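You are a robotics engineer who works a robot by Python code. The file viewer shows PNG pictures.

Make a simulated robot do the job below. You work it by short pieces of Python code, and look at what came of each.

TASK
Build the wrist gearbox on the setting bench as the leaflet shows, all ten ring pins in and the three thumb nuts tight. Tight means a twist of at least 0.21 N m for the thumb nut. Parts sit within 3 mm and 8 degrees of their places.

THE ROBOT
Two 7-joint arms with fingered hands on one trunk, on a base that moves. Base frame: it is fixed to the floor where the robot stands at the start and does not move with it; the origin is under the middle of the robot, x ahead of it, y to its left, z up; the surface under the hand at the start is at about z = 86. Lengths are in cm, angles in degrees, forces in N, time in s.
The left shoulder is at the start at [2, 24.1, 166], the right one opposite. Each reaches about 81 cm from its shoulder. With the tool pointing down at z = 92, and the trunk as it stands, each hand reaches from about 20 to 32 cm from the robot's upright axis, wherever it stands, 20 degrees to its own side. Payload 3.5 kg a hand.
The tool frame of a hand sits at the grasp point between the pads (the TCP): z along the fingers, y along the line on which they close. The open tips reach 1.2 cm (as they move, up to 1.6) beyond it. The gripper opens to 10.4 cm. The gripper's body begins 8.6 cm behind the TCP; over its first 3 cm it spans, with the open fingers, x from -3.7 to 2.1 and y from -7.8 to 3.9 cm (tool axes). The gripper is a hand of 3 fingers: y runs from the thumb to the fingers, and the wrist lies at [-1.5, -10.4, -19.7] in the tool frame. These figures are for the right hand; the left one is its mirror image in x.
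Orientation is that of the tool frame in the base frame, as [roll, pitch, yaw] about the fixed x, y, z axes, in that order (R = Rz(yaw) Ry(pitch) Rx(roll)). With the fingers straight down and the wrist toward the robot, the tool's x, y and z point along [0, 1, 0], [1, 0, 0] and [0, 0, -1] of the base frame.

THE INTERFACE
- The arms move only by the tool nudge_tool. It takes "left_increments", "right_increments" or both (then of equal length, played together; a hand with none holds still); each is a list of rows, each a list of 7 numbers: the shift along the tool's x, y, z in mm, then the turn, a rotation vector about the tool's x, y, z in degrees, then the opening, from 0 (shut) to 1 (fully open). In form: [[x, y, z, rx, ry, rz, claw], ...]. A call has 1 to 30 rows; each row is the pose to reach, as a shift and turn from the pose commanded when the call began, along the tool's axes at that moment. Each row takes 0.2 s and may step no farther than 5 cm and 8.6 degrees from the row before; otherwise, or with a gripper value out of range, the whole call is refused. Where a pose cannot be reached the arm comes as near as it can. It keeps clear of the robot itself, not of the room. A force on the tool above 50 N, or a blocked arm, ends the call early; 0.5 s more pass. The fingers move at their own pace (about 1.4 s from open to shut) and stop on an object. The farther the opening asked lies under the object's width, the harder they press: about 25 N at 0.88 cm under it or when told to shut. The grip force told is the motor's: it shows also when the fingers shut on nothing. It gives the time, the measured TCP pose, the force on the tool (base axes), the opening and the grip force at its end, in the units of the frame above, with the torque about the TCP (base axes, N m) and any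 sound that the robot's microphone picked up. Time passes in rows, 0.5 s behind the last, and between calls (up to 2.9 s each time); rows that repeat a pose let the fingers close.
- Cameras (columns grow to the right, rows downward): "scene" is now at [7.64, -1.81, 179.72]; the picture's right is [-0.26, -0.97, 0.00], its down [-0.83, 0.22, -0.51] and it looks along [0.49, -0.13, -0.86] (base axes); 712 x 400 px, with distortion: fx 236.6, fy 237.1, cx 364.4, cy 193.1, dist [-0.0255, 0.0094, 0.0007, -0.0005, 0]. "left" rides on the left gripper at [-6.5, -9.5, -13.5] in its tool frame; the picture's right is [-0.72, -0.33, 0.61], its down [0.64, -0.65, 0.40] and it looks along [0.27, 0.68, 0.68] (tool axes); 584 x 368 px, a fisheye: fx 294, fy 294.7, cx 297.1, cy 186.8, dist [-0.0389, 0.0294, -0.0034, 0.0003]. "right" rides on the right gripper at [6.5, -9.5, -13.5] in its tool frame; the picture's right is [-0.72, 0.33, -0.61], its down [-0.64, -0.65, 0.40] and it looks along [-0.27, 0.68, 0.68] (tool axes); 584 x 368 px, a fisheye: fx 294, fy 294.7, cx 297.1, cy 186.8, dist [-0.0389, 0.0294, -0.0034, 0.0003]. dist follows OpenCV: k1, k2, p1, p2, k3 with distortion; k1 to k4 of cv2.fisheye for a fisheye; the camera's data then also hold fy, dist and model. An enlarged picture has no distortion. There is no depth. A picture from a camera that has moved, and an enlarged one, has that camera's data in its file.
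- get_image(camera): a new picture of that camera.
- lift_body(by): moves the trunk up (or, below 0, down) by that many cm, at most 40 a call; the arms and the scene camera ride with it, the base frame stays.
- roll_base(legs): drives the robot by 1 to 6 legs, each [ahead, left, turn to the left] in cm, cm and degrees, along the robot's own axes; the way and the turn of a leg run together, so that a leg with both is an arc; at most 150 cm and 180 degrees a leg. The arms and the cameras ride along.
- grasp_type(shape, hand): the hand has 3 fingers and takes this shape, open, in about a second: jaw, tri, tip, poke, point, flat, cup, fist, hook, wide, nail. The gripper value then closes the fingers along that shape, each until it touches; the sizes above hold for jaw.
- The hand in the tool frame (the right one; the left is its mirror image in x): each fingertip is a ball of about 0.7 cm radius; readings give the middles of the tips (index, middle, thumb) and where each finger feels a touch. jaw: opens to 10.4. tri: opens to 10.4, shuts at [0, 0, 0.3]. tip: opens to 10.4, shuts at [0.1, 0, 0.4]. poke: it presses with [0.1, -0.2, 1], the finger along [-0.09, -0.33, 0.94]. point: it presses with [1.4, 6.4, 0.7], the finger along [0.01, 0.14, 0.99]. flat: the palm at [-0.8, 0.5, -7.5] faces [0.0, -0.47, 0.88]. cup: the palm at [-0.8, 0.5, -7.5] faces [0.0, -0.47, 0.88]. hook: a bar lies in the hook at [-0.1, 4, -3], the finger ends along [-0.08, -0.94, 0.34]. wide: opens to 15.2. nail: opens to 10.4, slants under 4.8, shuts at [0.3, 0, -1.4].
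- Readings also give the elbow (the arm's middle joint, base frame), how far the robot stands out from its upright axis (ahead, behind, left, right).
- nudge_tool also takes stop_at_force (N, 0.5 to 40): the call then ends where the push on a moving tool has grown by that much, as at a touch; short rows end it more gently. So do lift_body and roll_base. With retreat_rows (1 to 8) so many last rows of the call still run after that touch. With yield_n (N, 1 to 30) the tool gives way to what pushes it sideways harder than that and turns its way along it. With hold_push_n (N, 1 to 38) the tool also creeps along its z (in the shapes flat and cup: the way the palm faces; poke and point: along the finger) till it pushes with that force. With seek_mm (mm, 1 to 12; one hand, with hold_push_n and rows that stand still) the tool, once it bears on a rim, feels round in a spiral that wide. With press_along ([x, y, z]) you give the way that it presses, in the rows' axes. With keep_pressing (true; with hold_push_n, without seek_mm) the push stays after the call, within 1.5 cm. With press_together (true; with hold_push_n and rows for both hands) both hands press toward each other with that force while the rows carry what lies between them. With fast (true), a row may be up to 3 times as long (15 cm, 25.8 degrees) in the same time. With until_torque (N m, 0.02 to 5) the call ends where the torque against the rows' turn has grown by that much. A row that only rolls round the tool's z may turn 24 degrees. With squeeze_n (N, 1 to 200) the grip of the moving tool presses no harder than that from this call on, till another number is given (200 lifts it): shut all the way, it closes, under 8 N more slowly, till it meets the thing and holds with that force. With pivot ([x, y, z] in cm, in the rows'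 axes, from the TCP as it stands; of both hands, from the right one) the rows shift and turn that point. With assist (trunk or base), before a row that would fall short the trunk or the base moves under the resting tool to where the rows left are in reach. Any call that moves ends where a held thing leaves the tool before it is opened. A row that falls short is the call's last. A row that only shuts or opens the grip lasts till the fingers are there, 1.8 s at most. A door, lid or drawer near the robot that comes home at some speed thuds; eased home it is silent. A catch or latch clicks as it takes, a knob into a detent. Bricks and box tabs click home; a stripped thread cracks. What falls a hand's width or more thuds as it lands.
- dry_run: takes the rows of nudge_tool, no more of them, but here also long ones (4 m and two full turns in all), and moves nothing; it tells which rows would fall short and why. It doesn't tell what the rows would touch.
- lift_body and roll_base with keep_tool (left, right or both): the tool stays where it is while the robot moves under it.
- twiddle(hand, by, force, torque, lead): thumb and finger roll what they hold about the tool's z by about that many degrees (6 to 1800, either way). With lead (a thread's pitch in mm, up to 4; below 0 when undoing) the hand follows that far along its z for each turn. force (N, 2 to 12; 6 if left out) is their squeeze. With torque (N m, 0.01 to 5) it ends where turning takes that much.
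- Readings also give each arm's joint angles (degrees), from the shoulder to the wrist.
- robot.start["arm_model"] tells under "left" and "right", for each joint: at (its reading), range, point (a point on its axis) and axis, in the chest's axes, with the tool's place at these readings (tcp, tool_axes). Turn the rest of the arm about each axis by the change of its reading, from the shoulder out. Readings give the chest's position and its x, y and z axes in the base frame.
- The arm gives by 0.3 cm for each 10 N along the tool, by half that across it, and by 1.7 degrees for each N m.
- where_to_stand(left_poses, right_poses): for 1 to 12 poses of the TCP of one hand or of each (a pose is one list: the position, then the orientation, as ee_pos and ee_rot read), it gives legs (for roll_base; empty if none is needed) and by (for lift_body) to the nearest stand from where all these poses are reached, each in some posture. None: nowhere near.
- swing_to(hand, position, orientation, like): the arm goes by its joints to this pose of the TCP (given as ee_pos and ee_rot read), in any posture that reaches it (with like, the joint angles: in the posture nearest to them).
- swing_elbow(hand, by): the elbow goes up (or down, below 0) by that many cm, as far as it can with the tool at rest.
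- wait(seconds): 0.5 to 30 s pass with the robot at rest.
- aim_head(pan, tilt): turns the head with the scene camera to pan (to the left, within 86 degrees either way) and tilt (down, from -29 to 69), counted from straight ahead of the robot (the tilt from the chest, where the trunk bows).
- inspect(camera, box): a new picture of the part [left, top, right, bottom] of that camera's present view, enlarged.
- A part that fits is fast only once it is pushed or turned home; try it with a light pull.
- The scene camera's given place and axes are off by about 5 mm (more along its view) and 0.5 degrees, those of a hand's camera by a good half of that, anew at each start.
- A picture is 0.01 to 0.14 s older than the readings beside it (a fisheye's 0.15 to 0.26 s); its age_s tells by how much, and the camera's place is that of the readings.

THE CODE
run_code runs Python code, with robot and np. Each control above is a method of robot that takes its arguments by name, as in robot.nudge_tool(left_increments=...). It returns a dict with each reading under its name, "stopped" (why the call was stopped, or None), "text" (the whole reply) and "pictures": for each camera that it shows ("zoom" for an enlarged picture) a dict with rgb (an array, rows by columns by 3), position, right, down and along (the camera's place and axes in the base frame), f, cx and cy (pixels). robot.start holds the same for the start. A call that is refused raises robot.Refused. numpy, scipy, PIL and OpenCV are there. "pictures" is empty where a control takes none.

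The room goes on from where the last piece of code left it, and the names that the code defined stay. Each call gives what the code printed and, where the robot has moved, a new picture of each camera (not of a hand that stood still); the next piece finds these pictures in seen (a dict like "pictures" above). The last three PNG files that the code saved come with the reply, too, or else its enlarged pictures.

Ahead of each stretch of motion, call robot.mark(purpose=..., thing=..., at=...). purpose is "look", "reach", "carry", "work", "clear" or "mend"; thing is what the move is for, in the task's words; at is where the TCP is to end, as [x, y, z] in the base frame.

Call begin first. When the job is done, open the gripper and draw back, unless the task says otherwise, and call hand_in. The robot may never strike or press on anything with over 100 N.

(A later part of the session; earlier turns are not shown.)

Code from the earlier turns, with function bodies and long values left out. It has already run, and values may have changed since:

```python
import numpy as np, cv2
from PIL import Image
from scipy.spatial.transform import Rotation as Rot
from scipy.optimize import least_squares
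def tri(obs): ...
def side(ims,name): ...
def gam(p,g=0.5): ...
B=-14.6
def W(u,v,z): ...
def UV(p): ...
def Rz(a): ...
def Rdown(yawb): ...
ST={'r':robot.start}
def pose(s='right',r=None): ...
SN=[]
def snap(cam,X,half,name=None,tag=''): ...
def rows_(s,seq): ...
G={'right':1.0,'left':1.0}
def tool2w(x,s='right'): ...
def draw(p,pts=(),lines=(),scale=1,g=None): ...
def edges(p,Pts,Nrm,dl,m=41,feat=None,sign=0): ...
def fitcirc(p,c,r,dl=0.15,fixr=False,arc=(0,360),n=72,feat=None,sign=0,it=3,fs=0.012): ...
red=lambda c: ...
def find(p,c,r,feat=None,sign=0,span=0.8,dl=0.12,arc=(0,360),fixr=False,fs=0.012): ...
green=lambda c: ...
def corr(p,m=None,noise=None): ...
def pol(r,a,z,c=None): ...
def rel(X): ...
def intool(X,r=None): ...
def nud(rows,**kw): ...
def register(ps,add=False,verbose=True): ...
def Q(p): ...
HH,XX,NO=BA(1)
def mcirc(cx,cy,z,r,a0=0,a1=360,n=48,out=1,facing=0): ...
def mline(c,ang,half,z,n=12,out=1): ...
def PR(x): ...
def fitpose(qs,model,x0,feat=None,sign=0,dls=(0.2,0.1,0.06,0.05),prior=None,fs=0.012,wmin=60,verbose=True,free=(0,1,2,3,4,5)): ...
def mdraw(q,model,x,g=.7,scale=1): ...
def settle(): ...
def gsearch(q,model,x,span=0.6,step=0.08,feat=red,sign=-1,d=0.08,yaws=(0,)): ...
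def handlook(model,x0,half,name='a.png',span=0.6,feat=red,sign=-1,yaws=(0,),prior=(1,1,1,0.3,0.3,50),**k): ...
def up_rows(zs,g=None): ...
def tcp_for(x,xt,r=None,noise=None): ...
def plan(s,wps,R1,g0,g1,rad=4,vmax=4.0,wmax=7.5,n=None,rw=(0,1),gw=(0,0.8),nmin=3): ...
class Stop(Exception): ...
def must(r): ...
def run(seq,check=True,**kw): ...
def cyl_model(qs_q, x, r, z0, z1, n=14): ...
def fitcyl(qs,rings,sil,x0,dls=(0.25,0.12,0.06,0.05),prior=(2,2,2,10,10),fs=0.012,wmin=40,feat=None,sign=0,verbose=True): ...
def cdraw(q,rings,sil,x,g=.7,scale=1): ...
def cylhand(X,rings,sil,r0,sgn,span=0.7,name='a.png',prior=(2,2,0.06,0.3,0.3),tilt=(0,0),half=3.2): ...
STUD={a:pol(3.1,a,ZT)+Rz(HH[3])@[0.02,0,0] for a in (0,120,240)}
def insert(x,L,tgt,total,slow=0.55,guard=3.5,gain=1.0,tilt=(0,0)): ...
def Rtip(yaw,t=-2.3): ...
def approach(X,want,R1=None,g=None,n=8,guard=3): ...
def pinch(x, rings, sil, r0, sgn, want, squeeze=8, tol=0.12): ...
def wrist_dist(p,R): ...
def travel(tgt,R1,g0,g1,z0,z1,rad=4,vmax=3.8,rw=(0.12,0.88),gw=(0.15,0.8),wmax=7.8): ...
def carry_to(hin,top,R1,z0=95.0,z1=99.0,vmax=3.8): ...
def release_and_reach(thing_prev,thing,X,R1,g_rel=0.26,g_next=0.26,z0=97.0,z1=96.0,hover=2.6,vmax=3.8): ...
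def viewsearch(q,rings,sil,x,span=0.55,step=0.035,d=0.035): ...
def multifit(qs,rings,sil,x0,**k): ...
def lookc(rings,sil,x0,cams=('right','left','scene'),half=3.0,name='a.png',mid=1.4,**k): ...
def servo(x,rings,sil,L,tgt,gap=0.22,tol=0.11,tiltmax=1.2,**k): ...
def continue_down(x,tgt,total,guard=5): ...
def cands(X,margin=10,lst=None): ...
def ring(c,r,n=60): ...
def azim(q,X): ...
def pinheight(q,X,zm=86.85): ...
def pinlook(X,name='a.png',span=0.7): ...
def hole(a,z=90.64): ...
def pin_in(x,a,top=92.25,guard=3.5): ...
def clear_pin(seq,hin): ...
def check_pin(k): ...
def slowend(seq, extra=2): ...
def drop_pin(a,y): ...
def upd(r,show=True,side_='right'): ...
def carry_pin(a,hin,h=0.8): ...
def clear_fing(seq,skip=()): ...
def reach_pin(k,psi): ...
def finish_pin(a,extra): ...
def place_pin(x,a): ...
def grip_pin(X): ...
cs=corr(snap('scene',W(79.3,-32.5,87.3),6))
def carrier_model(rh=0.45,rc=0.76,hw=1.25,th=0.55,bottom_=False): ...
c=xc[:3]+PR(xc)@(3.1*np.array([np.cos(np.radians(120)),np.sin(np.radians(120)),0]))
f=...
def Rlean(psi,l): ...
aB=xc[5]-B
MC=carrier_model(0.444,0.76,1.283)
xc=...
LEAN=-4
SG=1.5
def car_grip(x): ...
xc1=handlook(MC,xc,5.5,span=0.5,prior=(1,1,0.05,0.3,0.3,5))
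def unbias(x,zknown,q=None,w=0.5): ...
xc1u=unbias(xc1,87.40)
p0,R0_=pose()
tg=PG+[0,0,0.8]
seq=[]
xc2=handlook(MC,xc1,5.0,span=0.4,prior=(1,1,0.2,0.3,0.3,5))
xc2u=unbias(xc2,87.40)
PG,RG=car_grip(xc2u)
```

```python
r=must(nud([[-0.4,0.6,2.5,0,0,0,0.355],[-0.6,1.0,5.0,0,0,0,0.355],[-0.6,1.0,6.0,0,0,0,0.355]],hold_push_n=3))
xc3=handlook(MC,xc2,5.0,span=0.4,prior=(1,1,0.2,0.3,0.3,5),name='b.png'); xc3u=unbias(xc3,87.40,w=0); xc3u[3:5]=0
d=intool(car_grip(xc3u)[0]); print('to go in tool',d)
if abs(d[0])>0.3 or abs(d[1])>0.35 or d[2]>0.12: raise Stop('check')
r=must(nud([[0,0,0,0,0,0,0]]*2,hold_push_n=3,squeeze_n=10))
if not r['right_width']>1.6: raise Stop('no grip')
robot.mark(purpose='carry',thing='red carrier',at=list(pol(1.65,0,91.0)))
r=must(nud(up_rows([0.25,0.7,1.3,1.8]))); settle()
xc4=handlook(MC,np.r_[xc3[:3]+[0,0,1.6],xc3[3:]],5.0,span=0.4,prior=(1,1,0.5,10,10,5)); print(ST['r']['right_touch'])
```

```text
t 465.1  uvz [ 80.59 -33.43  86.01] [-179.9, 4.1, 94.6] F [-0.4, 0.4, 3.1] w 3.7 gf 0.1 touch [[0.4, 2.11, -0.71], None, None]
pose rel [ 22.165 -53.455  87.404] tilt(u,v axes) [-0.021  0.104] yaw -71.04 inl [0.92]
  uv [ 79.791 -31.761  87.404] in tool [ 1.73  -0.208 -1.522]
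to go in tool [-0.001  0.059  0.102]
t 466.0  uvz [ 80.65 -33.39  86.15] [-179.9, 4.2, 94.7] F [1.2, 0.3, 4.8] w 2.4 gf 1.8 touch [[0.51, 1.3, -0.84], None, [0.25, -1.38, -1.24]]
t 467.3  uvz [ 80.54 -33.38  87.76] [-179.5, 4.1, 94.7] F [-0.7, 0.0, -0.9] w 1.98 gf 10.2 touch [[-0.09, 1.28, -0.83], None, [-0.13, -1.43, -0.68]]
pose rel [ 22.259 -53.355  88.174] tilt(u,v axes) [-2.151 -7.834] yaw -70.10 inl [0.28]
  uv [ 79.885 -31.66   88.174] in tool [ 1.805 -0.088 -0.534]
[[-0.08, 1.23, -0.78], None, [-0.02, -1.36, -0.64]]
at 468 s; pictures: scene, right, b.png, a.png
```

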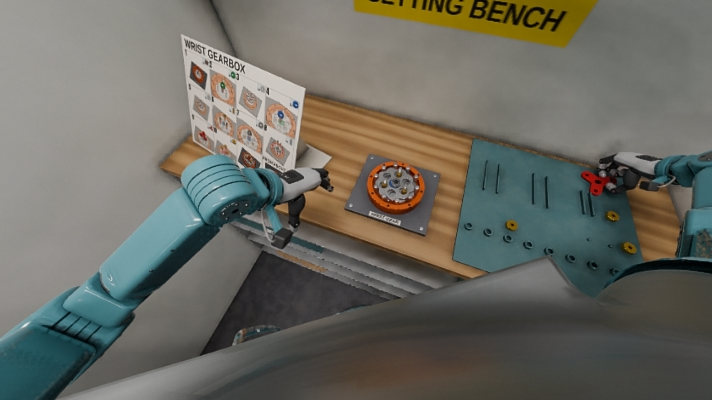

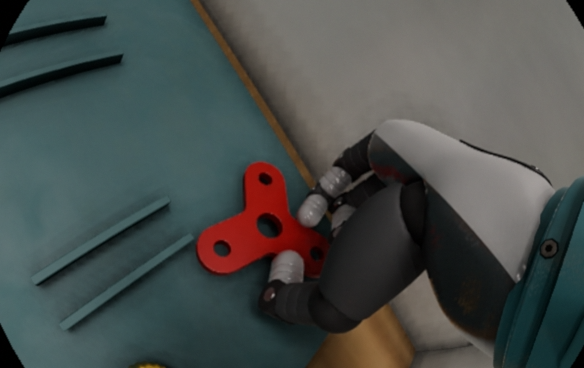

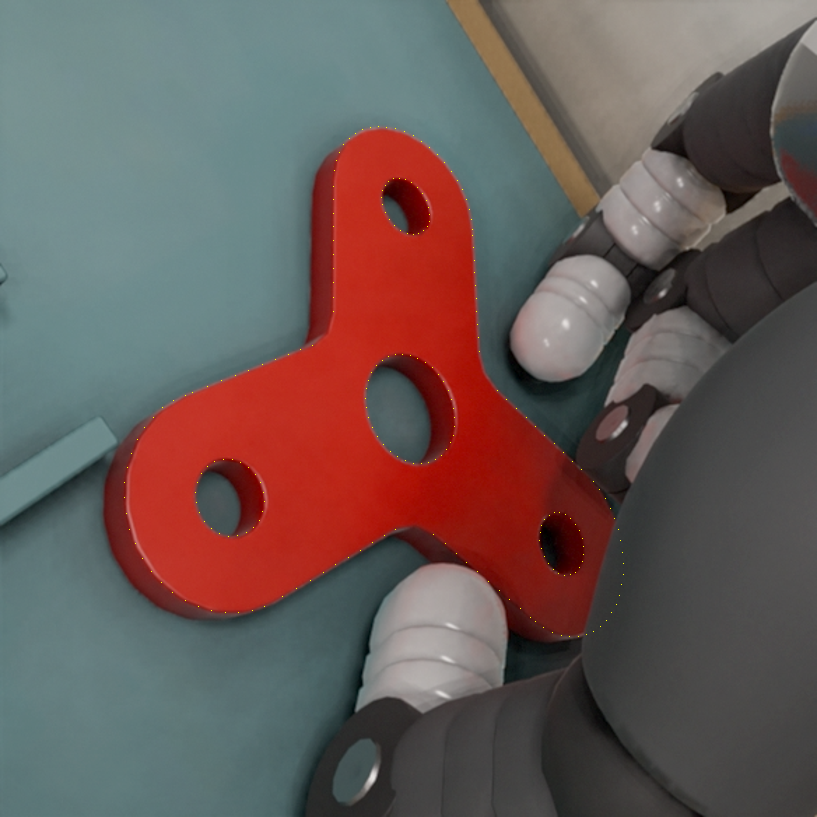

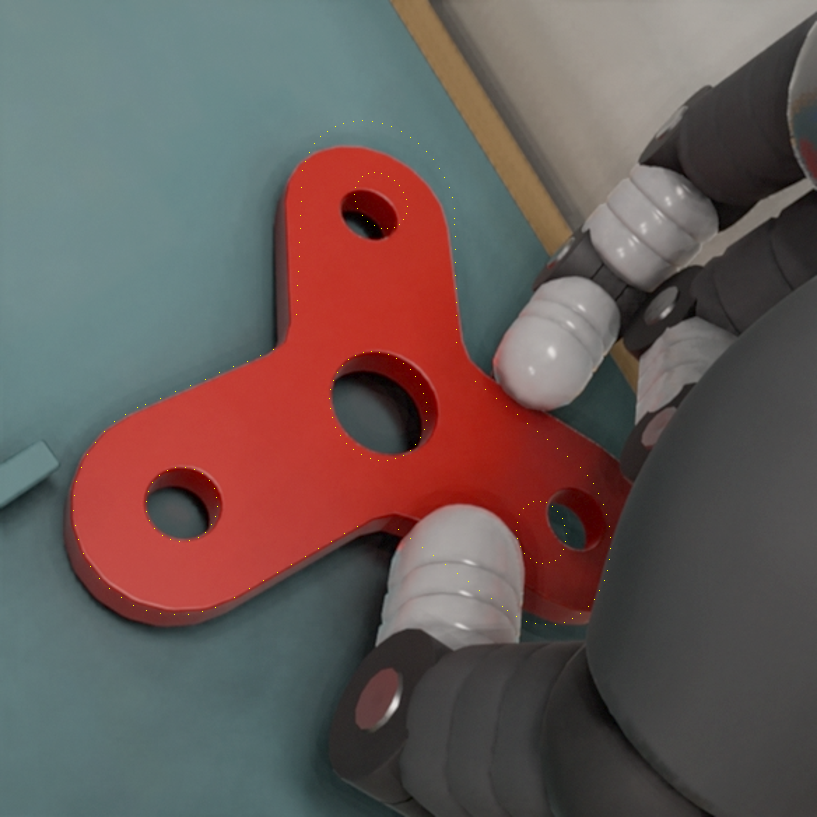

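```python
def carfit(qs,x0,tilts=(0,6,12,18,24),span=0.5,name='a.png'):
    best=(-1,None); R0_=pose()[1]
    for t in tilts:
        x=np.array(x0,float); rv=R0_[:,1]*(-t); piv=tool2w([0.1,0,-1]); x[:3]=piv+Rot.from_rotvec(np.radians(rv)).apply(x[:3]-piv); x[3:5]+=rv[:2]
        x=gsearch(qs[0],MC,x,span)
        x=fitpose(qs[:1],MC,x,feat=red,sign=-1,prior=(1,1,1,10,10,5),dls=(0.3,0.2,0.1,0.06,0.05),verbose=False)
        P=np.concatenate([m['P'] for m in MC])@PR(x).T+x[:3]; N=np.concatenate([m['N'] for m in MC])@PR(x).T
        E,w,good=edges(qs[0],P,N,0.05,feat=red,sign=-1); sc=(good&(w>60)&(np.linalg.norm(E-P,axis=1)<0.025)).mean()
        if sc>best[0]: best=(sc,x)
    x=fitpose(qs,MC,best[1],feat=red,sign=-1,prior=(1,1,1,10,10,5),dls=(0.1,0.06,0.05))
    if name: side([mdraw(q,MC,x,scale=1.2) for q in qs],name)
    print('score %.2f'%best[0],'in tool',intool(x[:3]),'normal in tool',np.round(pose()[1].T@PR(x)[:,2],3))
    return x
q=corr(snap('right',xc4[:3],5.5))
xc5=carfit([q],np.r_[xc3[:3]+[0,0,1.2],xc3[3:]],tilts=(0,8,16,24))
for a in (0,120,240):
    print(a,UV(xc5[:3]+PR(xc5)@[4.2*np.cos(np.radians(a)),4.2*np.sin(np.radians(a)),-0.55]))
print(ST['r']['text'])
z=snap('scene',xc5[:3],6,'b.png')
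```

```text
pose rel [ 22.145 -53.32   88.459] tilt(u,v axes) [-16.553  -6.138] yaw -71.31 inl [0.84]
score 0.83 in tool [ 1.855 -0.187 -0.822] normal in tool [ 0.234 -0.013 -0.972]
0 [ 81.11  -35.574  89.208]
120 [ 82.632 -28.713  87.33 ]
240 [ 75.746 -31.06   87.266]
time: 467.8
left_ee_pos: [48.43, 24.97, 97.93]
left_ee_rot: [-179.8, 0.0, 63.6]
left_ft_force: [0.3, -0.5, -0.4]
left_mean force: [0.05, 0.13, 0.17]
left_torque: [0.01, -0.01, 0.04]
left_width: 10.34
left_finger_force: 0.0
left_shape: jaw
left_fingertips: [[-0.58, 5.77, 0.31], [1.14, 5.92, 0.42], [-0.04, -5.84, 0.16]]
left_joint angles: [36.5, 26.2, -54.4, 125.5, 32.3, -82.7, 22.5]
left_elbow: [22.33, 49.8, 107.06]
right_ee_pos: [69.56, -52.6, 87.77]
right_ee_rot: [-179.6, 4.1, 94.7]
right_ft_force: [-0.2, -0.5, 0.3]
right_mean force: [-0.19, 0.1, -0.33]
right_torque: [-0.02, 0.01, 0.01]
right_width: 1.98
right_finger_force: 9.8
right_shape: nail
right_fingertips: [[0.18, 1.66, -1.41], [-0.93, -0.26, -5.8], [0.37, -1.94, -1.46]]
right_touch: [[-0.08, 1.23, -0.78], -, [-0.02, -1.36, -0.64]]
right_joint angles: [8.5, 55.6, 35.0, 34.4, 67.4, -54.3, -57.9]
right_elbow: [39.63, -34.13, 114.19]
trunk travel left (down, up): [-39.3, 36.1]
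robot x, y, heading: [14.94, 9.56, 20.4]
stands out: [43.5, 24.0, 42.4, 80.4]
chest position: [17.08, 10.35, 129.76]
chest axes: [[0.9351, 0.3483, -0.0655], [-0.3491, 0.9371, 0.0], [0.0614, 0.0228, 0.9979]]
head pan, tilt: [-15.1, 59.3]
at 468 s; pictures: a.png, b.png
```

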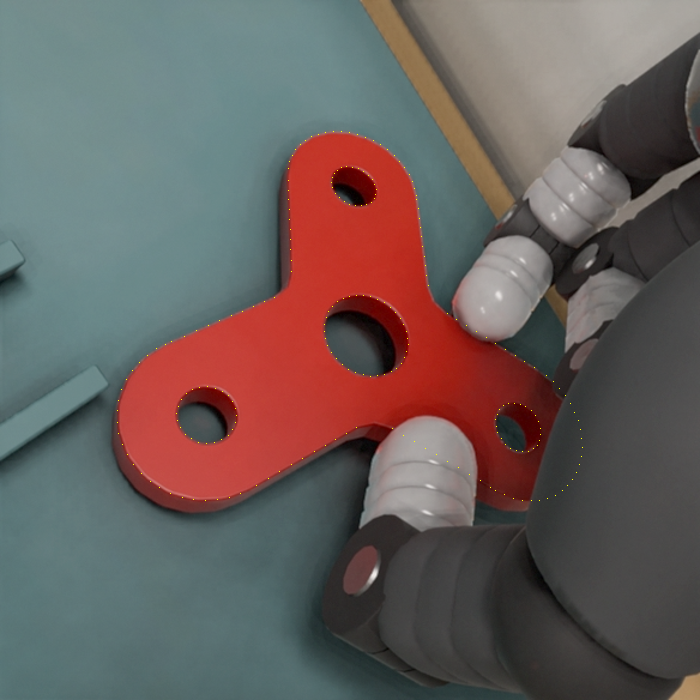

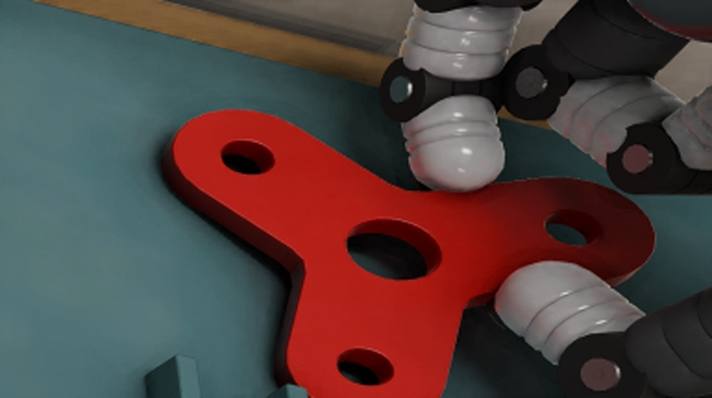

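```python
robot.mark(purpose='mend',thing='red carrier',at=list(pose()[0]-[0,0,1.6]))
r=nud(up_rows([-0.25,-0.6,-0.95,-1.15,-1.28],0.0)+up_rows([-1.28],0.32),stop_at_force=5)
if r['stopped']: nud([[0,0,0,0,0,0,0.32]])
xc6=handlook(MC,xc3,5.0,span=0.5,prior=(1,1,0.2,0.5,0.5,5),name='b.png'); xc6u=unbias(xc6,87.40,w=0); xc6u[3:5]=0
SG=1.38
d=intool(car_grip(xc6u)[0]); print('to go in tool',d,xc6[5]-B)
```

```text
t 470.3  uvz [ 80.59 -33.44  86.37] [-179.6, 4.1, 94.7] F [-0.5, 0.2, -0.3] w 3.26 gf 0.0 touch None
pose rel [ 22.196 -53.348  87.728] tilt(u,v axes) [-0.044  0.236] yaw -71.14 inl [0.93]
  uv [ 79.823 -31.653  87.728] in tool [ 1.833 -0.146 -1.492]
to go in tool [0.226 0.122 0.122] -71.09320278217251
at 470 s; pictures: scene, right, b.png
```

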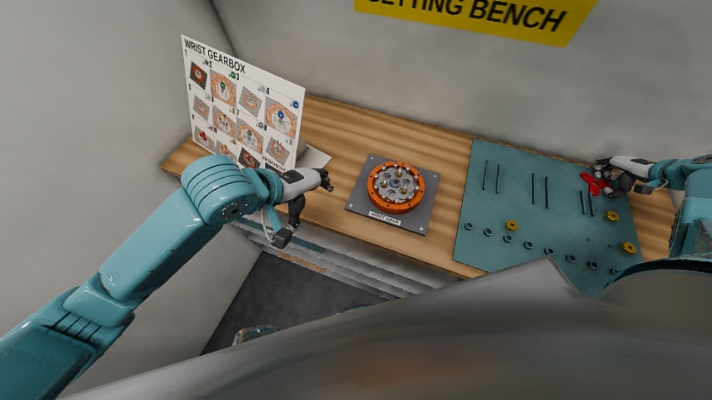

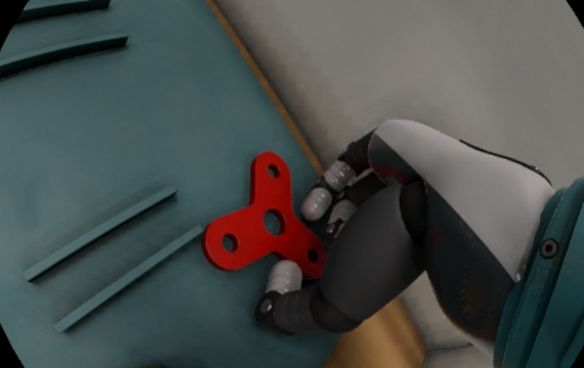

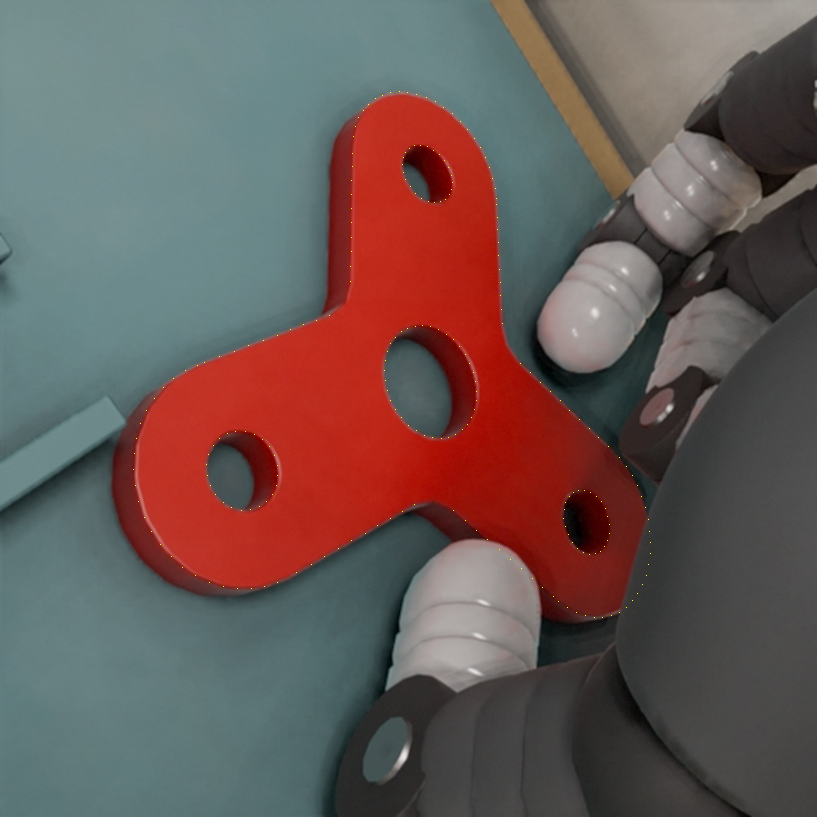

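```python
r=must(nud([[1.3,0.6,0.3,-0.5,0,0,0.32],[2.0,1.0,0.8,-1,0,0,0.32],[2.0,1.0,1.2,-1,0,0,0.32]],hold_push_n=3.5))
xc7=handlook(MC,xc6,5.0,span=0.3,prior=(1,1,0.2,0.5,0.5,5),name=None); xc7u=unbias(xc7,87.40,w=0); xc7u[3:5]=0
d=intool(car_grip(xc7u)[0]); print('to go in tool',d)
if abs(d[0])>0.25 or abs(d[1])>0.3: raise Stop('check')
r=must(nud([[0,0,0,0,0,0,0]]*7,hold_push_n=3.5,squeeze_n=12))
xc8=handlook(MC,xc7,5.0,span=0.3,prior=(1,1,0.2,5,5,5)); print(r['right_fingertips'])
```

```text
t 471.2  uvz [ 80.76 -33.16  86.26] [179.3, 4.1, 94.4] F [-0.4, -0.6, 4.0] w 3.28 gf 0.1 touch [[0.46, 2.03, -0.67], None, [0.24, -2.49, -0.7]]
pose rel [ 22.12  -53.369  87.701] tilt(u,v axes) [-0.05   0.117] yaw -71.21 inl [0.9]
  uv [ 79.746 -31.675  87.701] in tool [ 1.63  -0.452 -1.567]
to go in tool [ 0.015 -0.199  0.052]
t 472.9  uvz [ 80.76 -33.17  86.27] [179.3, 4.1, 94.4] F [-0.8, -0.6, 4.0] w 2.11 gf 11.7 touch [[-0.02, 1.17, -0.86], None, [0.12, -1.42, -0.84]]
pose rel [ 22.232 -53.269  87.71 ] tilt(u,v axes) [-0.103  0.187] yaw -70.01 inl [0.87]
  uv [ 79.858 -31.575  87.71 ] in tool [ 1.698 -0.313 -1.569]
[[0.35, 1.69, -1.43], [-0.92, -0.45, -5.4], [0.33, -1.91, -1.48]]
at 473 s; pictures: scene, right, a.png
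```

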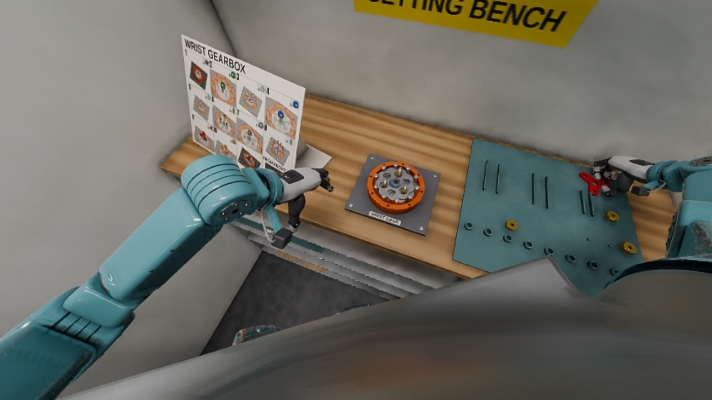

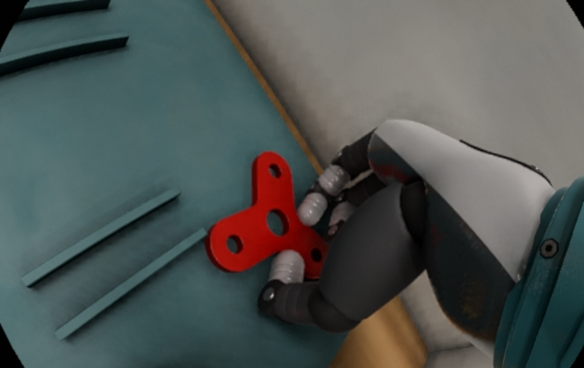

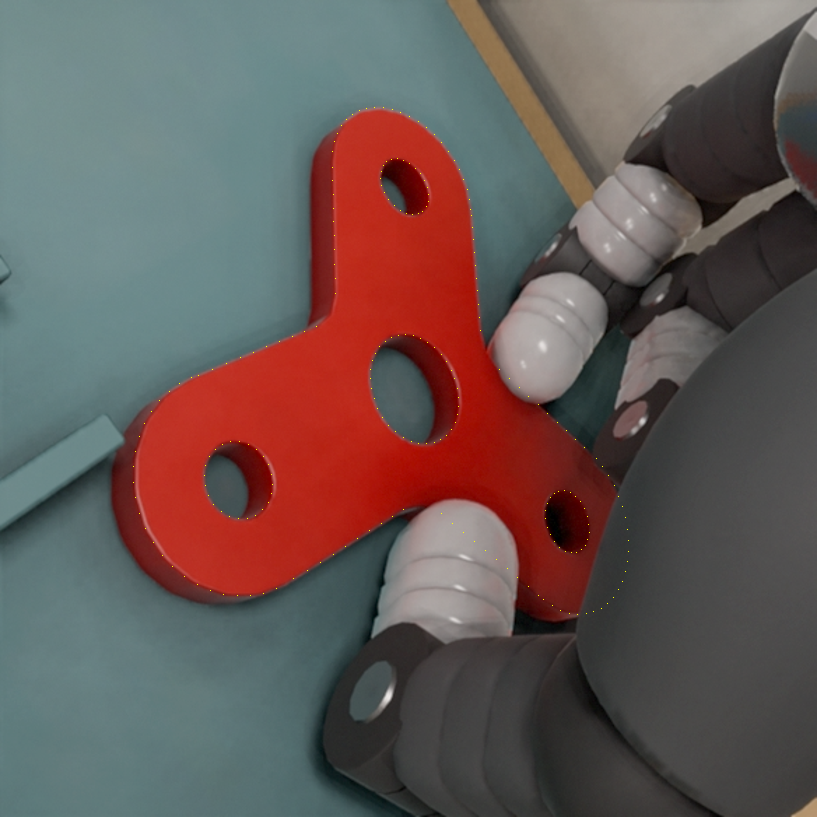

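```python
robot.mark(purpose='carry',thing='red carrier',at=list(pol(1.65,0,91.0)))
r=must(nud(up_rows([0.15,0.45,0.85,1.2,1.4]))); settle()
q=corr(snap('right',xc8[:3]+[0,0,1],5.5))
xc9=carfit([q],np.r_[xc8[:3]+[0,0,1.2],xc8[3:]],tilts=(0,6,12,18)); print(ST['r']['right_touch'],ST['r']['right_finger_force'],ST['r']['right_mean force'])
```

```text
t 474.3  uvz [ 80.48 -33.26  87.36] [179.3, 4.1, 94.5] F [0.8, -0.6, -0.5] w 2.01 gf 12.3 touch [[-0.06, 1.31, -0.9], None, [0.03, -1.35, -0.84]]
pose rel [ 22.167 -53.123  88.468] tilt(u,v axes) [-4.691 -0.801] yaw -70.44 inl [0.84]
score 0.81 in tool [ 1.88  -0.072 -1.24 ] normal in tool [ 0.009  0.024 -1.   ]
[[0.05, 1.26, -0.92], None, [0.04, -1.44, -0.8]] 12.5 [-0.25, -0.19, -0.64]
at 475 s; pictures: scene, right, a.png
```

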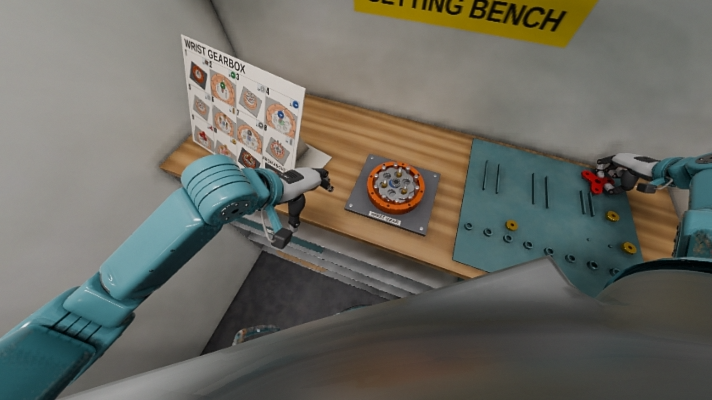

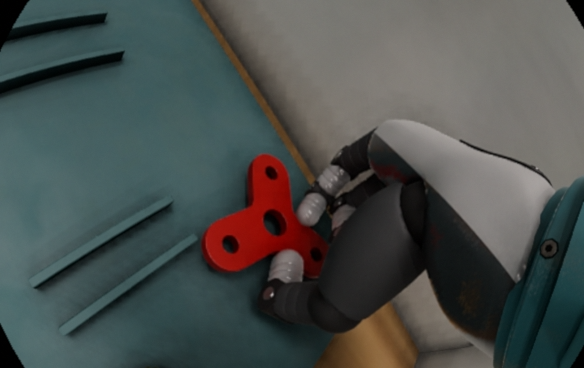

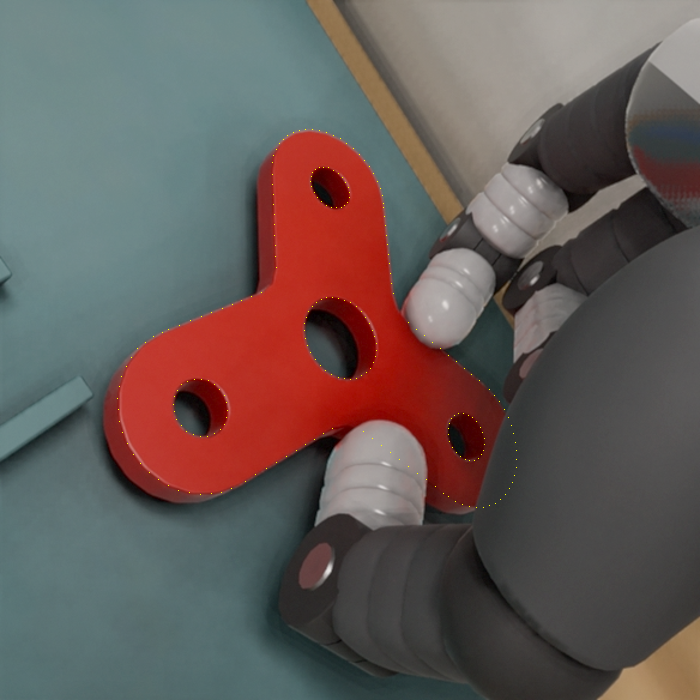

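```python
upd(robot.wait(seconds=1.5),show=False)
q=corr(snap('right',xc9[:3],5.5))
xc10=carfit([q],xc9,tilts=(0,4,8),span=0.3); print(ST['r']['time'],ST['r']['right_touch'],ST['r']['right_finger_force'],ST['r']['right_mean force'])
```

```text
pose rel [ 22.165 -53.126  88.468] tilt(u,v axes) [-4.71 -0.77] yaw -70.47 inl [0.86]
score 0.82 in tool [ 1.883 -0.081 -1.233] normal in tool [ 0.012  0.025 -1.   ]
476.3 [[-0.03, 1.24, -0.89], None, [-0.01, -1.38, -0.7]] 12.2 [-0.08, -0.14, -0.57]
at 476 s; pictures: scene, a.png
```

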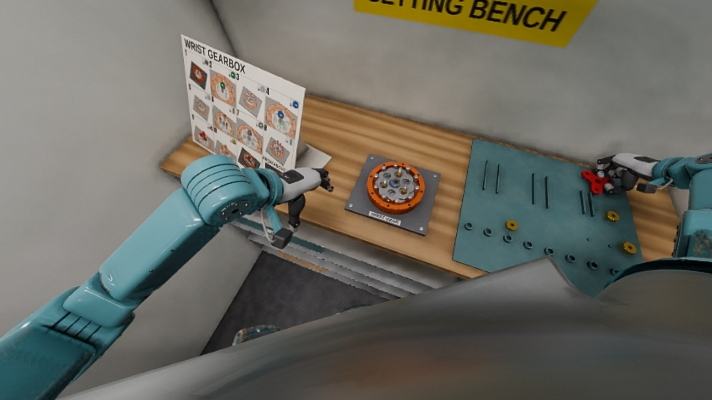

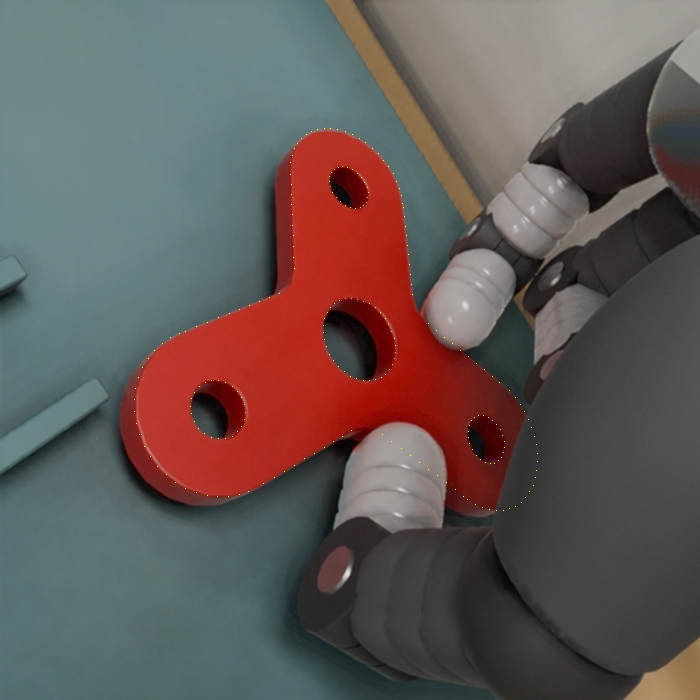

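```python
xcu=unbias(xc10,0,q=q,w=0)
CT=pol(0.02,0,0)
xt=np.r_[CT[:2],95.2,0,0,HH[3]]
pt,Rt=tcp_for(xcu,xt); print(UV(pt),np.degrees(Rot.from_matrix(Rt).as_euler('xyz')))
p0,R0_=pose(); hinC=R0_.T@(xcu[:3]-p0)
seq=travel(pt,Rt,0,0,93.0,98.0,rad=3.5,vmax=3.2,rw=(0.08,0.9),wmax=6); print(len(seq))
must(run(slowend(seq,1) if len(seq)<30 else seq)); settle()
def carlook(x0,name='a.png'):
    qs=[]
    for c in ('right','left','scene'):
        register(snap(c,pol(0,0,HH[2]),8.5),verbose=False); qs.append(Q(snap(c,x0[:3]-[0,0,0.3],5.2)))
    x=carfit(qs,x0,tilts=(0,5,10),span=0.4,name=name); ST['qs']=qs
    for a in (0,120,240):
        h=x[:3]+PR(x)@[3.1*np.cos(np.radians(a)),3.1*np.sin(np.radians(a)),-0.55]; print('   hole',a,np.round(UV(h-STUD[a]),2))
    return x
xc11=carlook(np.r_[tool2w(hinC),0,0,HH[3]]); print(ST['r']['right_touch'])
```

```text
[59.365 21.563 94.212] [178.592  -0.704 164.95 ]
28
t 482.7 stopped in row 29 (right hand): the held thing left the tool; the commanded pose is now the measured one uvz [59.46 21.65 94.03] [178.6, -0.5, 165.0] F [-0.2, 0.6, -0.1] w 0.16 gf 0.0 touch None
  >> stopped in row 29 (right hand): the held thing left the tool; the commanded pose is now the measured one
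Traceback (most recent call last):
  File "code156", line 7, in <module>
    must(run(slowend(seq,1) if len(seq)<30 else seq)); settle()
    ~~~~^^^^^^^^^^^^^^^^^^^^^^^^^^^^^^^^^^^^^^^^^^^^^
  File "code73", line 5, in must
    if r['stopped']: raise Stop(r['stopped'])
                     ^^^^^^^^^^^^^^^^^^^^^^^^
Stop: stopped in row 29 (right hand): the held thing left the tool; the commanded pose is now the measured one
at 483 s; pictures: scene, right
```

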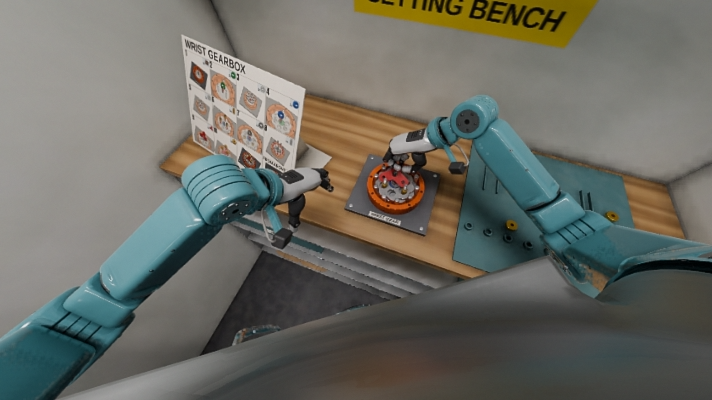

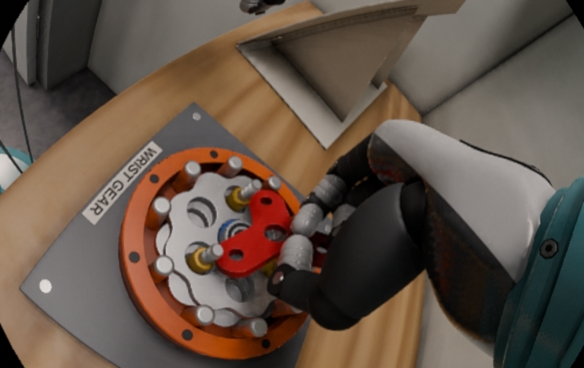

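```python
settle()
qs=[]
for c in ('right','left','scene'):
    register(snap(c,pol(0,0,HH[2]),8.5),verbose=False); qs.append(Q(snap(c,pol(0.5,0,93.5),5.5)))
side([Image.fromarray(gam(q,.7)['rgb']).resize((int(q['rgb'].shape[1]*1.1),int(q['rgb'].shape[0]*1.1))) for q in qs[:2]],'a.png')
Image.fromarray(gam(qs[2],.7)['rgb']).resize((1424,796)).save('b.png')
print(ST['r']['text'][ST['r']['text'].find('right_ee_pos'):])
```

```text
right_ee_pos: [63.02, 5.94, 94.03]
right_ee_rot: [178.6, -0.5, 165.0]
right_ft_force: [-0.9, 0.3, 0.2]
right_mean force: [0.07, -0.07, -0.03]
right_torque: [0.02, -0.02, -0.01]
right_width: 0.0
right_finger_force: 12.2
right_shape: nail
right_fingertips: [[0.4, 0.39, -1.31], [-0.92, -0.38, -4.77], [0.35, -0.71, -1.47]]
right_joint angles: [19.3, 33.5, -16.8, 108.8, 57.2, -77.0, -27.4]
right_elbow: [42.1, -23.1, 105.82]
trunk travel left (down, up): [-39.3, 36.1]
robot x, y, heading: [14.94, 9.56, 20.4]
stands out: [47.9, 24.0, 42.4, 47.4]
chest position: [17.04, 10.31, 130.02]
chest axes: [[0.9351, 0.3483, -0.0651], [-0.3491, 0.9371, 0.0], [0.061, 0.0227, 0.9979]]
head pan, tilt: [-15.1, 59.3]
at 483 s; pictures: scene, a.png, b.png
```

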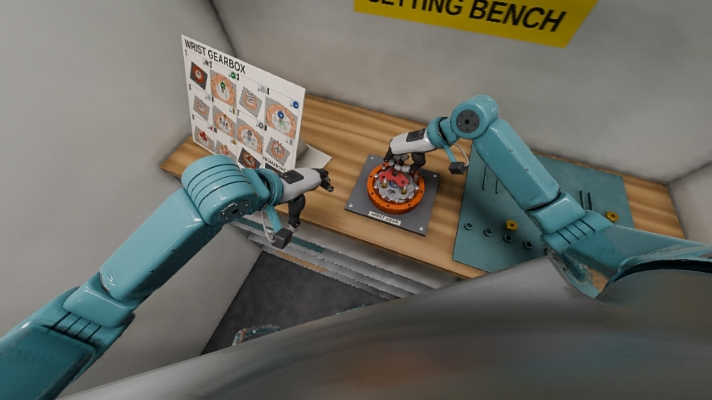

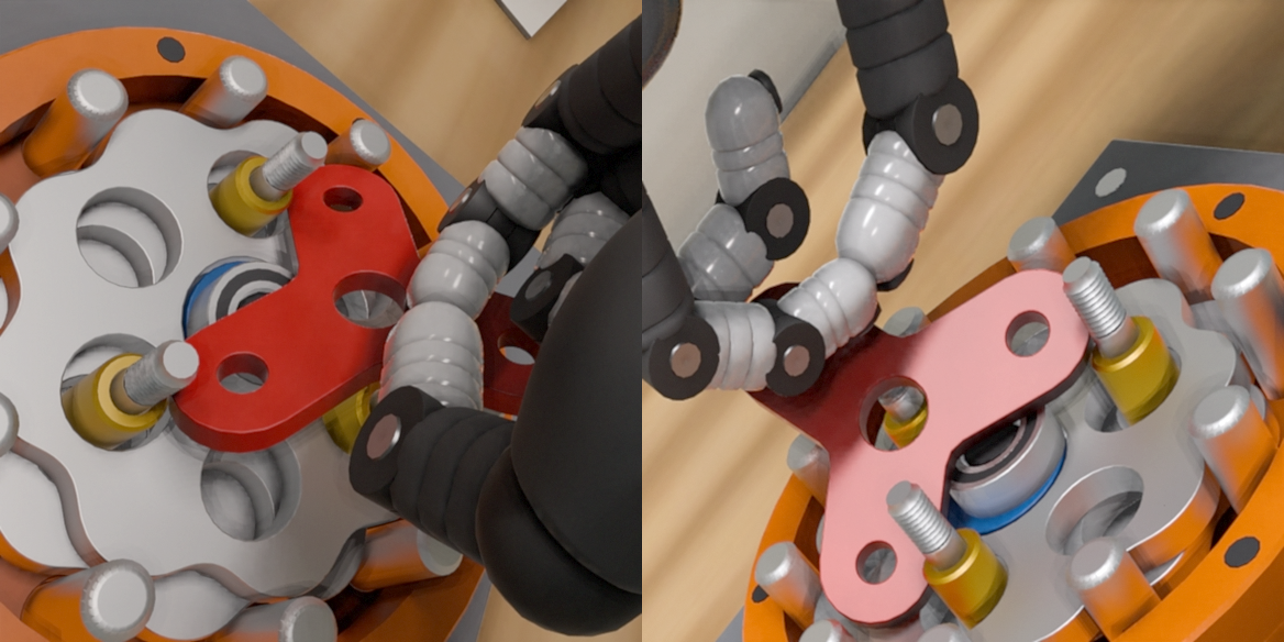

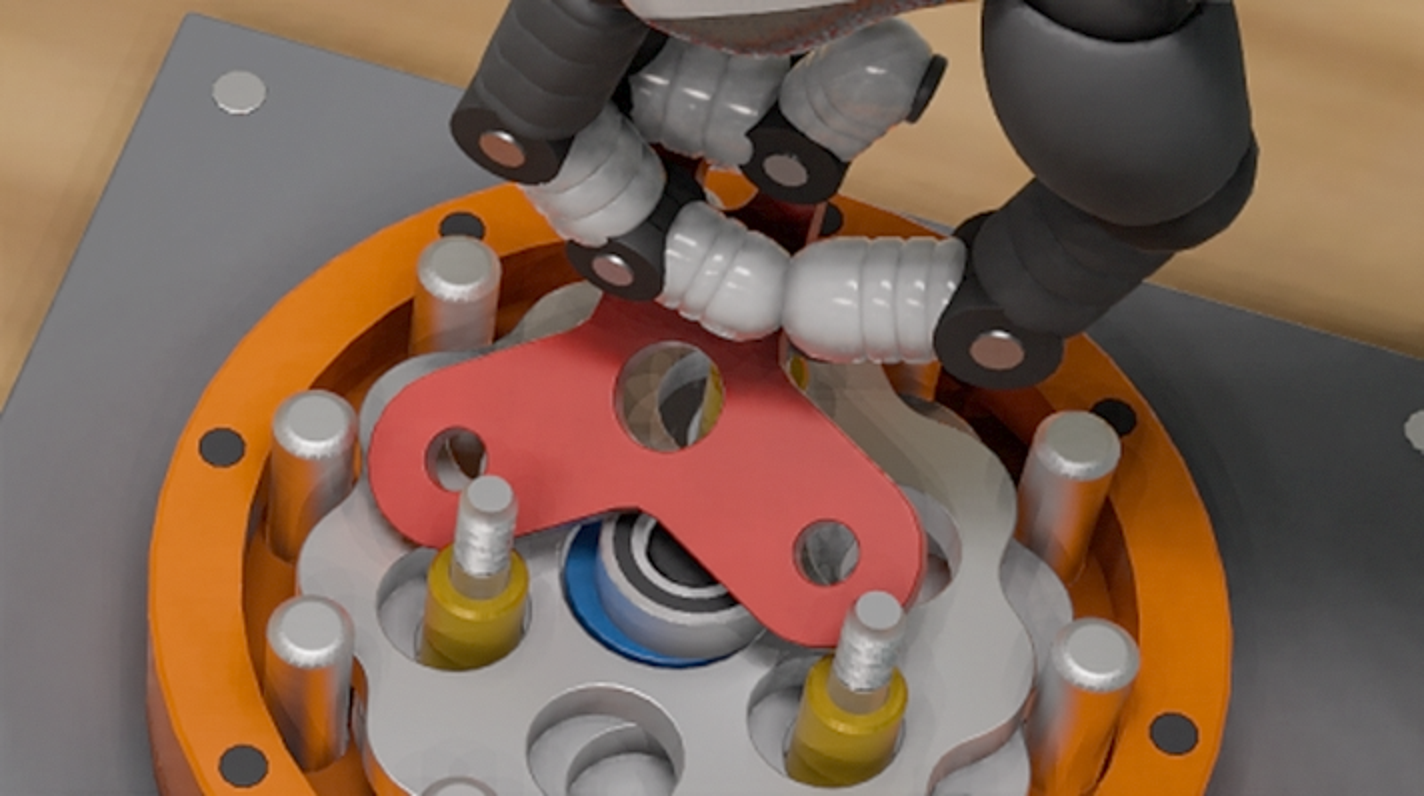

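```python
def px(i,u,v):
    s=(1.1,1.1,2.0)[i]; return (qs[i],(u+.5)/s-.5,(v+.5)/s-.5)
cen=tri([px(0,370,300),px(1,892-642,413),px(2,668,396)]); hL=tri([px(0,343,199),px(1,876-642,562),px(2,456,458)]); hR=tri([px(0,242,372),px(1,1028-642,332),px(2,827,552)])
for n,a in (('centre',cen),('hole120',hL),('hole240',hR)): print(n,rel(a[0])[:3],a[1])
ex=cen[0]-0.5*(hL[0]+hR[0]); ex/=np.linalg.norm(ex); ey=hL[0]-hR[0]; ey-=ex*(ey@ex); ey/=np.linalg.norm(ey); Rm=np.stack([ex,ey,np.cross(ex,ey)],1)
def toX(p,Rm):
    s=least_squares(lambda y:Rot.from_matrix(PR(np.r_[0,0,0,y])@Rm.T).as_rotvec(),[0,0,HH[3]]); return np.r_[p,s.x]
rg=lambda c: c[...,0]-c[...,1]
xd=fitpose(qs,MC,toX(cen[0],Rm),prior=(1,1,1,10,10,10),dls=(0.15,0.1,0.06,0.05))
side([mdraw(q,MC,xd,scale=1.1) for q in qs],'a.png')
Rd=PR(xd); print('tilt',np.degrees(np.arccos(Rd[2,2])),'axes in bench',np.round(Rz(-HH[3])@Rd,3))
def incar(X,x=None): x=xd if x is None else x; return PR(x).T@(np.array(X)-x[:3])
for a in (0,120,240): print('stud top',a,incar(STUD[a]),'sleeve top',incar(STUD[a]-[0,0,1.93]))
print('bearing top',incar(pol(0,0,91.57)),'tips',[np.round(incar(tool2w(t)),2) for t in ST['r']['right_fingertips']])
```

```text
centre [ 1.215  0.939 93.071] [0.02 0.02 0.01]
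hole120 [ 0.055  3.541 91.84 ] [0.01 0.02 0.01]
hole240 [-0.285 -1.77  92.706] [0.01 0.02 0.02]
pose rel [ 1.21   0.953 93.07 ] tilt(u,v axes) [ -9.879 -31.944] yaw -0.79 inl [0.75, 0.63, 0.58]
tilt 33.436396692906555 axes in bench [[ 0.848  0.058 -0.526]
 [ 0.033  0.986  0.163]
 [ 0.529 -0.156  0.834]]
stud top 0 [ 1.864 -0.909 -0.725] sleeve top [ 0.844 -0.609 -2.335]
stud top 120 [-1.991  1.467  2.16 ] sleeve top [-3.011  1.767  0.549]
stud top 240 [-2.169 -3.828  1.286] sleeve top [-3.189 -3.528 -0.325]
bearing top [-1.851 -0.777 -0.77 ] tips [array([ 1.45, -0.96,  1.64]), array([ 4.37, -2.27,  3.65]), array([ 1.52, -2.07,  1.55])]
at 483 s; pictures: none, as the robot has not moved
```

```python
SJ=2.05
def jaw_grip(x,s=SJ):
    Rc=PR(x); R1=np.stack([-Rc[:,0],Rc[:,1],-Rc[:,2]],1)@Rot.from_rotvec(np.radians([-1.5,0,0])).as_matrix()
    return x[:3]+Rc@[s,0,-0.27]-R1@[0,-0.03,0.36],R1
PJ,RJ=jaw_grip(xd); print(rel(PJ)[:3],np.linalg.det(RJ))
robot.mark(purpose='mend',thing='red carrier',at=list(PJ))
hov=PJ-RJ[:,2]*3.4
seq=plan('right',[pose()[0]+[0,0,1.5],hov],RJ,0.0,0.3,rad=1.2,vmax=2,wmax=6,rw=(0.15,1.0),gw=(0.4,1.0)); print(len(seq))
# least height of the fingertips over the plate's plane on the way
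print(np.round([min(incar(p+R@l)[2] for l in ([0.3,0.5,-0.7],[0.3,-0.7,-0.7],[0.3,2.2,-0.7],[0.3,-2.3,-0.7],[-1.2,0.2,-2.7],[-1.2,3,-2.7])) for p,R,g in seq],2))
must(run(seq,stop_at_force=3))
upd(robot.grasp_type(shape='jaw',hand='right')); G['right']=1.0
settle()
def carlook2(x0,name='a.png',dls=(0.15,0.1,0.06,0.05),prior=(1,1,1,10,10,10)):
    qs=[]
    for c in ('right','left','scene'):
        register(snap(c,pol(0,0,HH[2]),8.5),verbose=False); qs.append(Q(snap(c,x0[:3]-[0,0,0.3],5.2)))
    x=fitpose(qs,MC,x0,prior=prior,dls=dls); ST['qs']=qs
    if name: side([mdraw(q,MC,x,scale=1.1) for q in qs],name)
    return x
xd2=carlook2(xd)
```

```text
[ 2.903  1.056 94.227] 0.9999999999999999
10
[0.67 0.97 1.44 1.95 2.46 2.95 3.41 3.83 4.07 4.13]
t 485.8  uvz [58.55 23.1  97.34] [-171.1, 32.0, 167.8] F [0.3, 0.7, 0.0] w 3.07 gf 0.1 touch None
t 486.6  uvz [58.54 23.11 97.34] [-171.1, 31.9, 167.8] F [-0.4, 0.5, -0.1] w 9.4 gf 0.1 touch None
pose rel [ 1.219  0.946 93.066] tilt(u,v axes) [ -9.541 -32.423] yaw -0.61 inl [0.81, 0.7, 0.61]
at 495 s; pictures: scene, right
```

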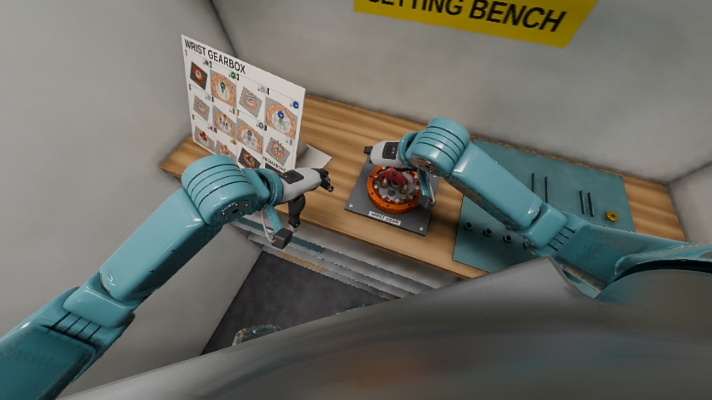

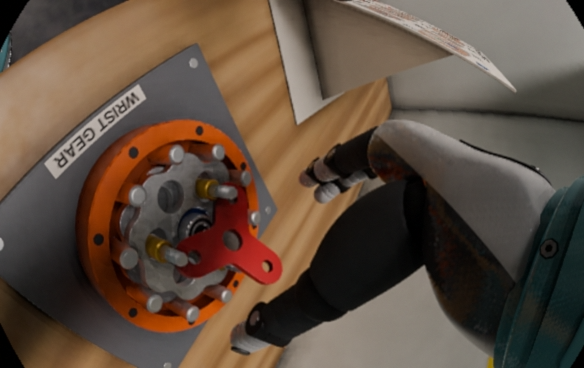

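```python
PJ,RJ=jaw_grip(xd2); p0,R0_=pose(); print('to go',intool(PJ))
d=PJ-RJ[:,2]*0.15-p0; dz=(d@RJ[:,2])*RJ[:,2]; dl=d-dz; seq=[]
for i,fz in enumerate([0.01,0.04,0.1,0.18,0.3,0.45,0.62,0.78,0.9,0.97,1.0]):
    fl=min(1,(i+1)/4); seq.append((p0+dl*fl+dz*fz,RJ,max(0.37,1-0.2*(i+1))))
r=run(seq,stop_at_force=2.5); settle()
xd3=carlook2(xd2,name='d.png')
print('to go',intool(jaw_grip(xd3)[0]),'tips in plate frame',[np.round(incar(tool2w(t),xd3),2) for t in ST['r']['right_fingertips']],ST['r']['right_fingertips'])
side([draw(q,pts=[tool2w(t) for t in ST['r']['right_fingertips']],lines=[m['P']@PR(xd3).T+xd3[:3] for m in MC],g=.7,scale=1.1) for q in ST['qs']],'e.png')
```

```text
to go [0.004 0.109 3.682]
t 499.6  uvz [60.38 22.71 94.37] [-170.9, 32.2, 167.7] F [-0.2, 0.1, 0.8] w 3.84 gf 0.1 touch None
pose rel [ 1.205  0.948 93.07 ] tilt(u,v axes) [ -9.599 -32.398] yaw -0.63 inl [0.74, 0.75, 0.65]
to go [0.003 0.057 0.145] tips in plate frame [array([ 1.46,  2.55, -0.06]), array([ 3.12,  2.72, -0.1 ]), array([ 1.99, -2.79, -0.1 ])] [[0.6, 2.58, 0.35], [-1.06, 2.75, 0.39], [0.06, -2.76, 0.28]]
at 500 s; pictures: scene, right
```

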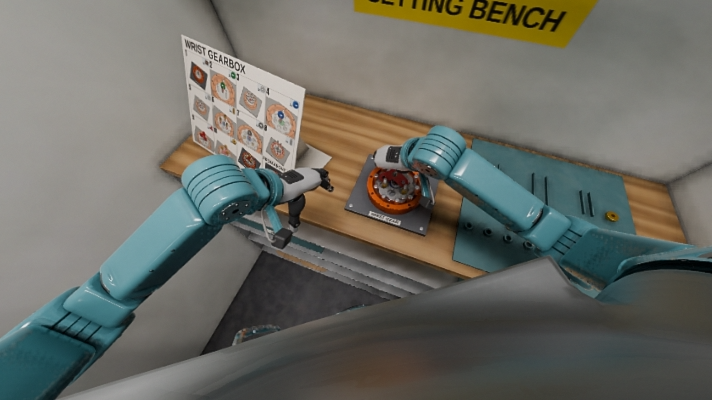

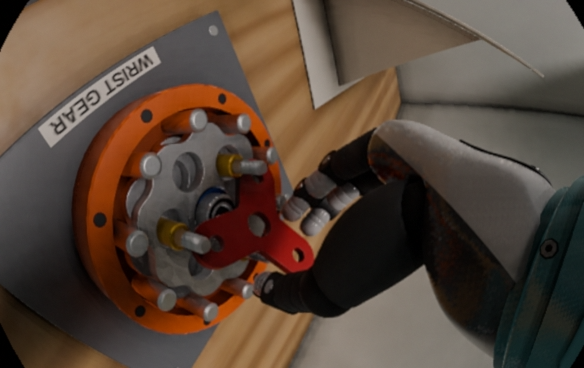

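```python
import os
print(os.getcwd())
fs=sorted([f for f in os.listdir('.') if f.endswith('.png')],key=os.path.getmtime); print(len(fs),[(f,round(os.path.getmtime(f)),os.path.getsize(f)) for f in fs[-6:]])
Image.open('e.png').save('f1.png')
```

```text
/workdir/runs/start0
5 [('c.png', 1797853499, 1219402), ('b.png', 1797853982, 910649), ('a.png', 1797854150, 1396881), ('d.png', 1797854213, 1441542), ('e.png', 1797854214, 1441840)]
at 500 s; pictures: none, as the robot has not moved
```

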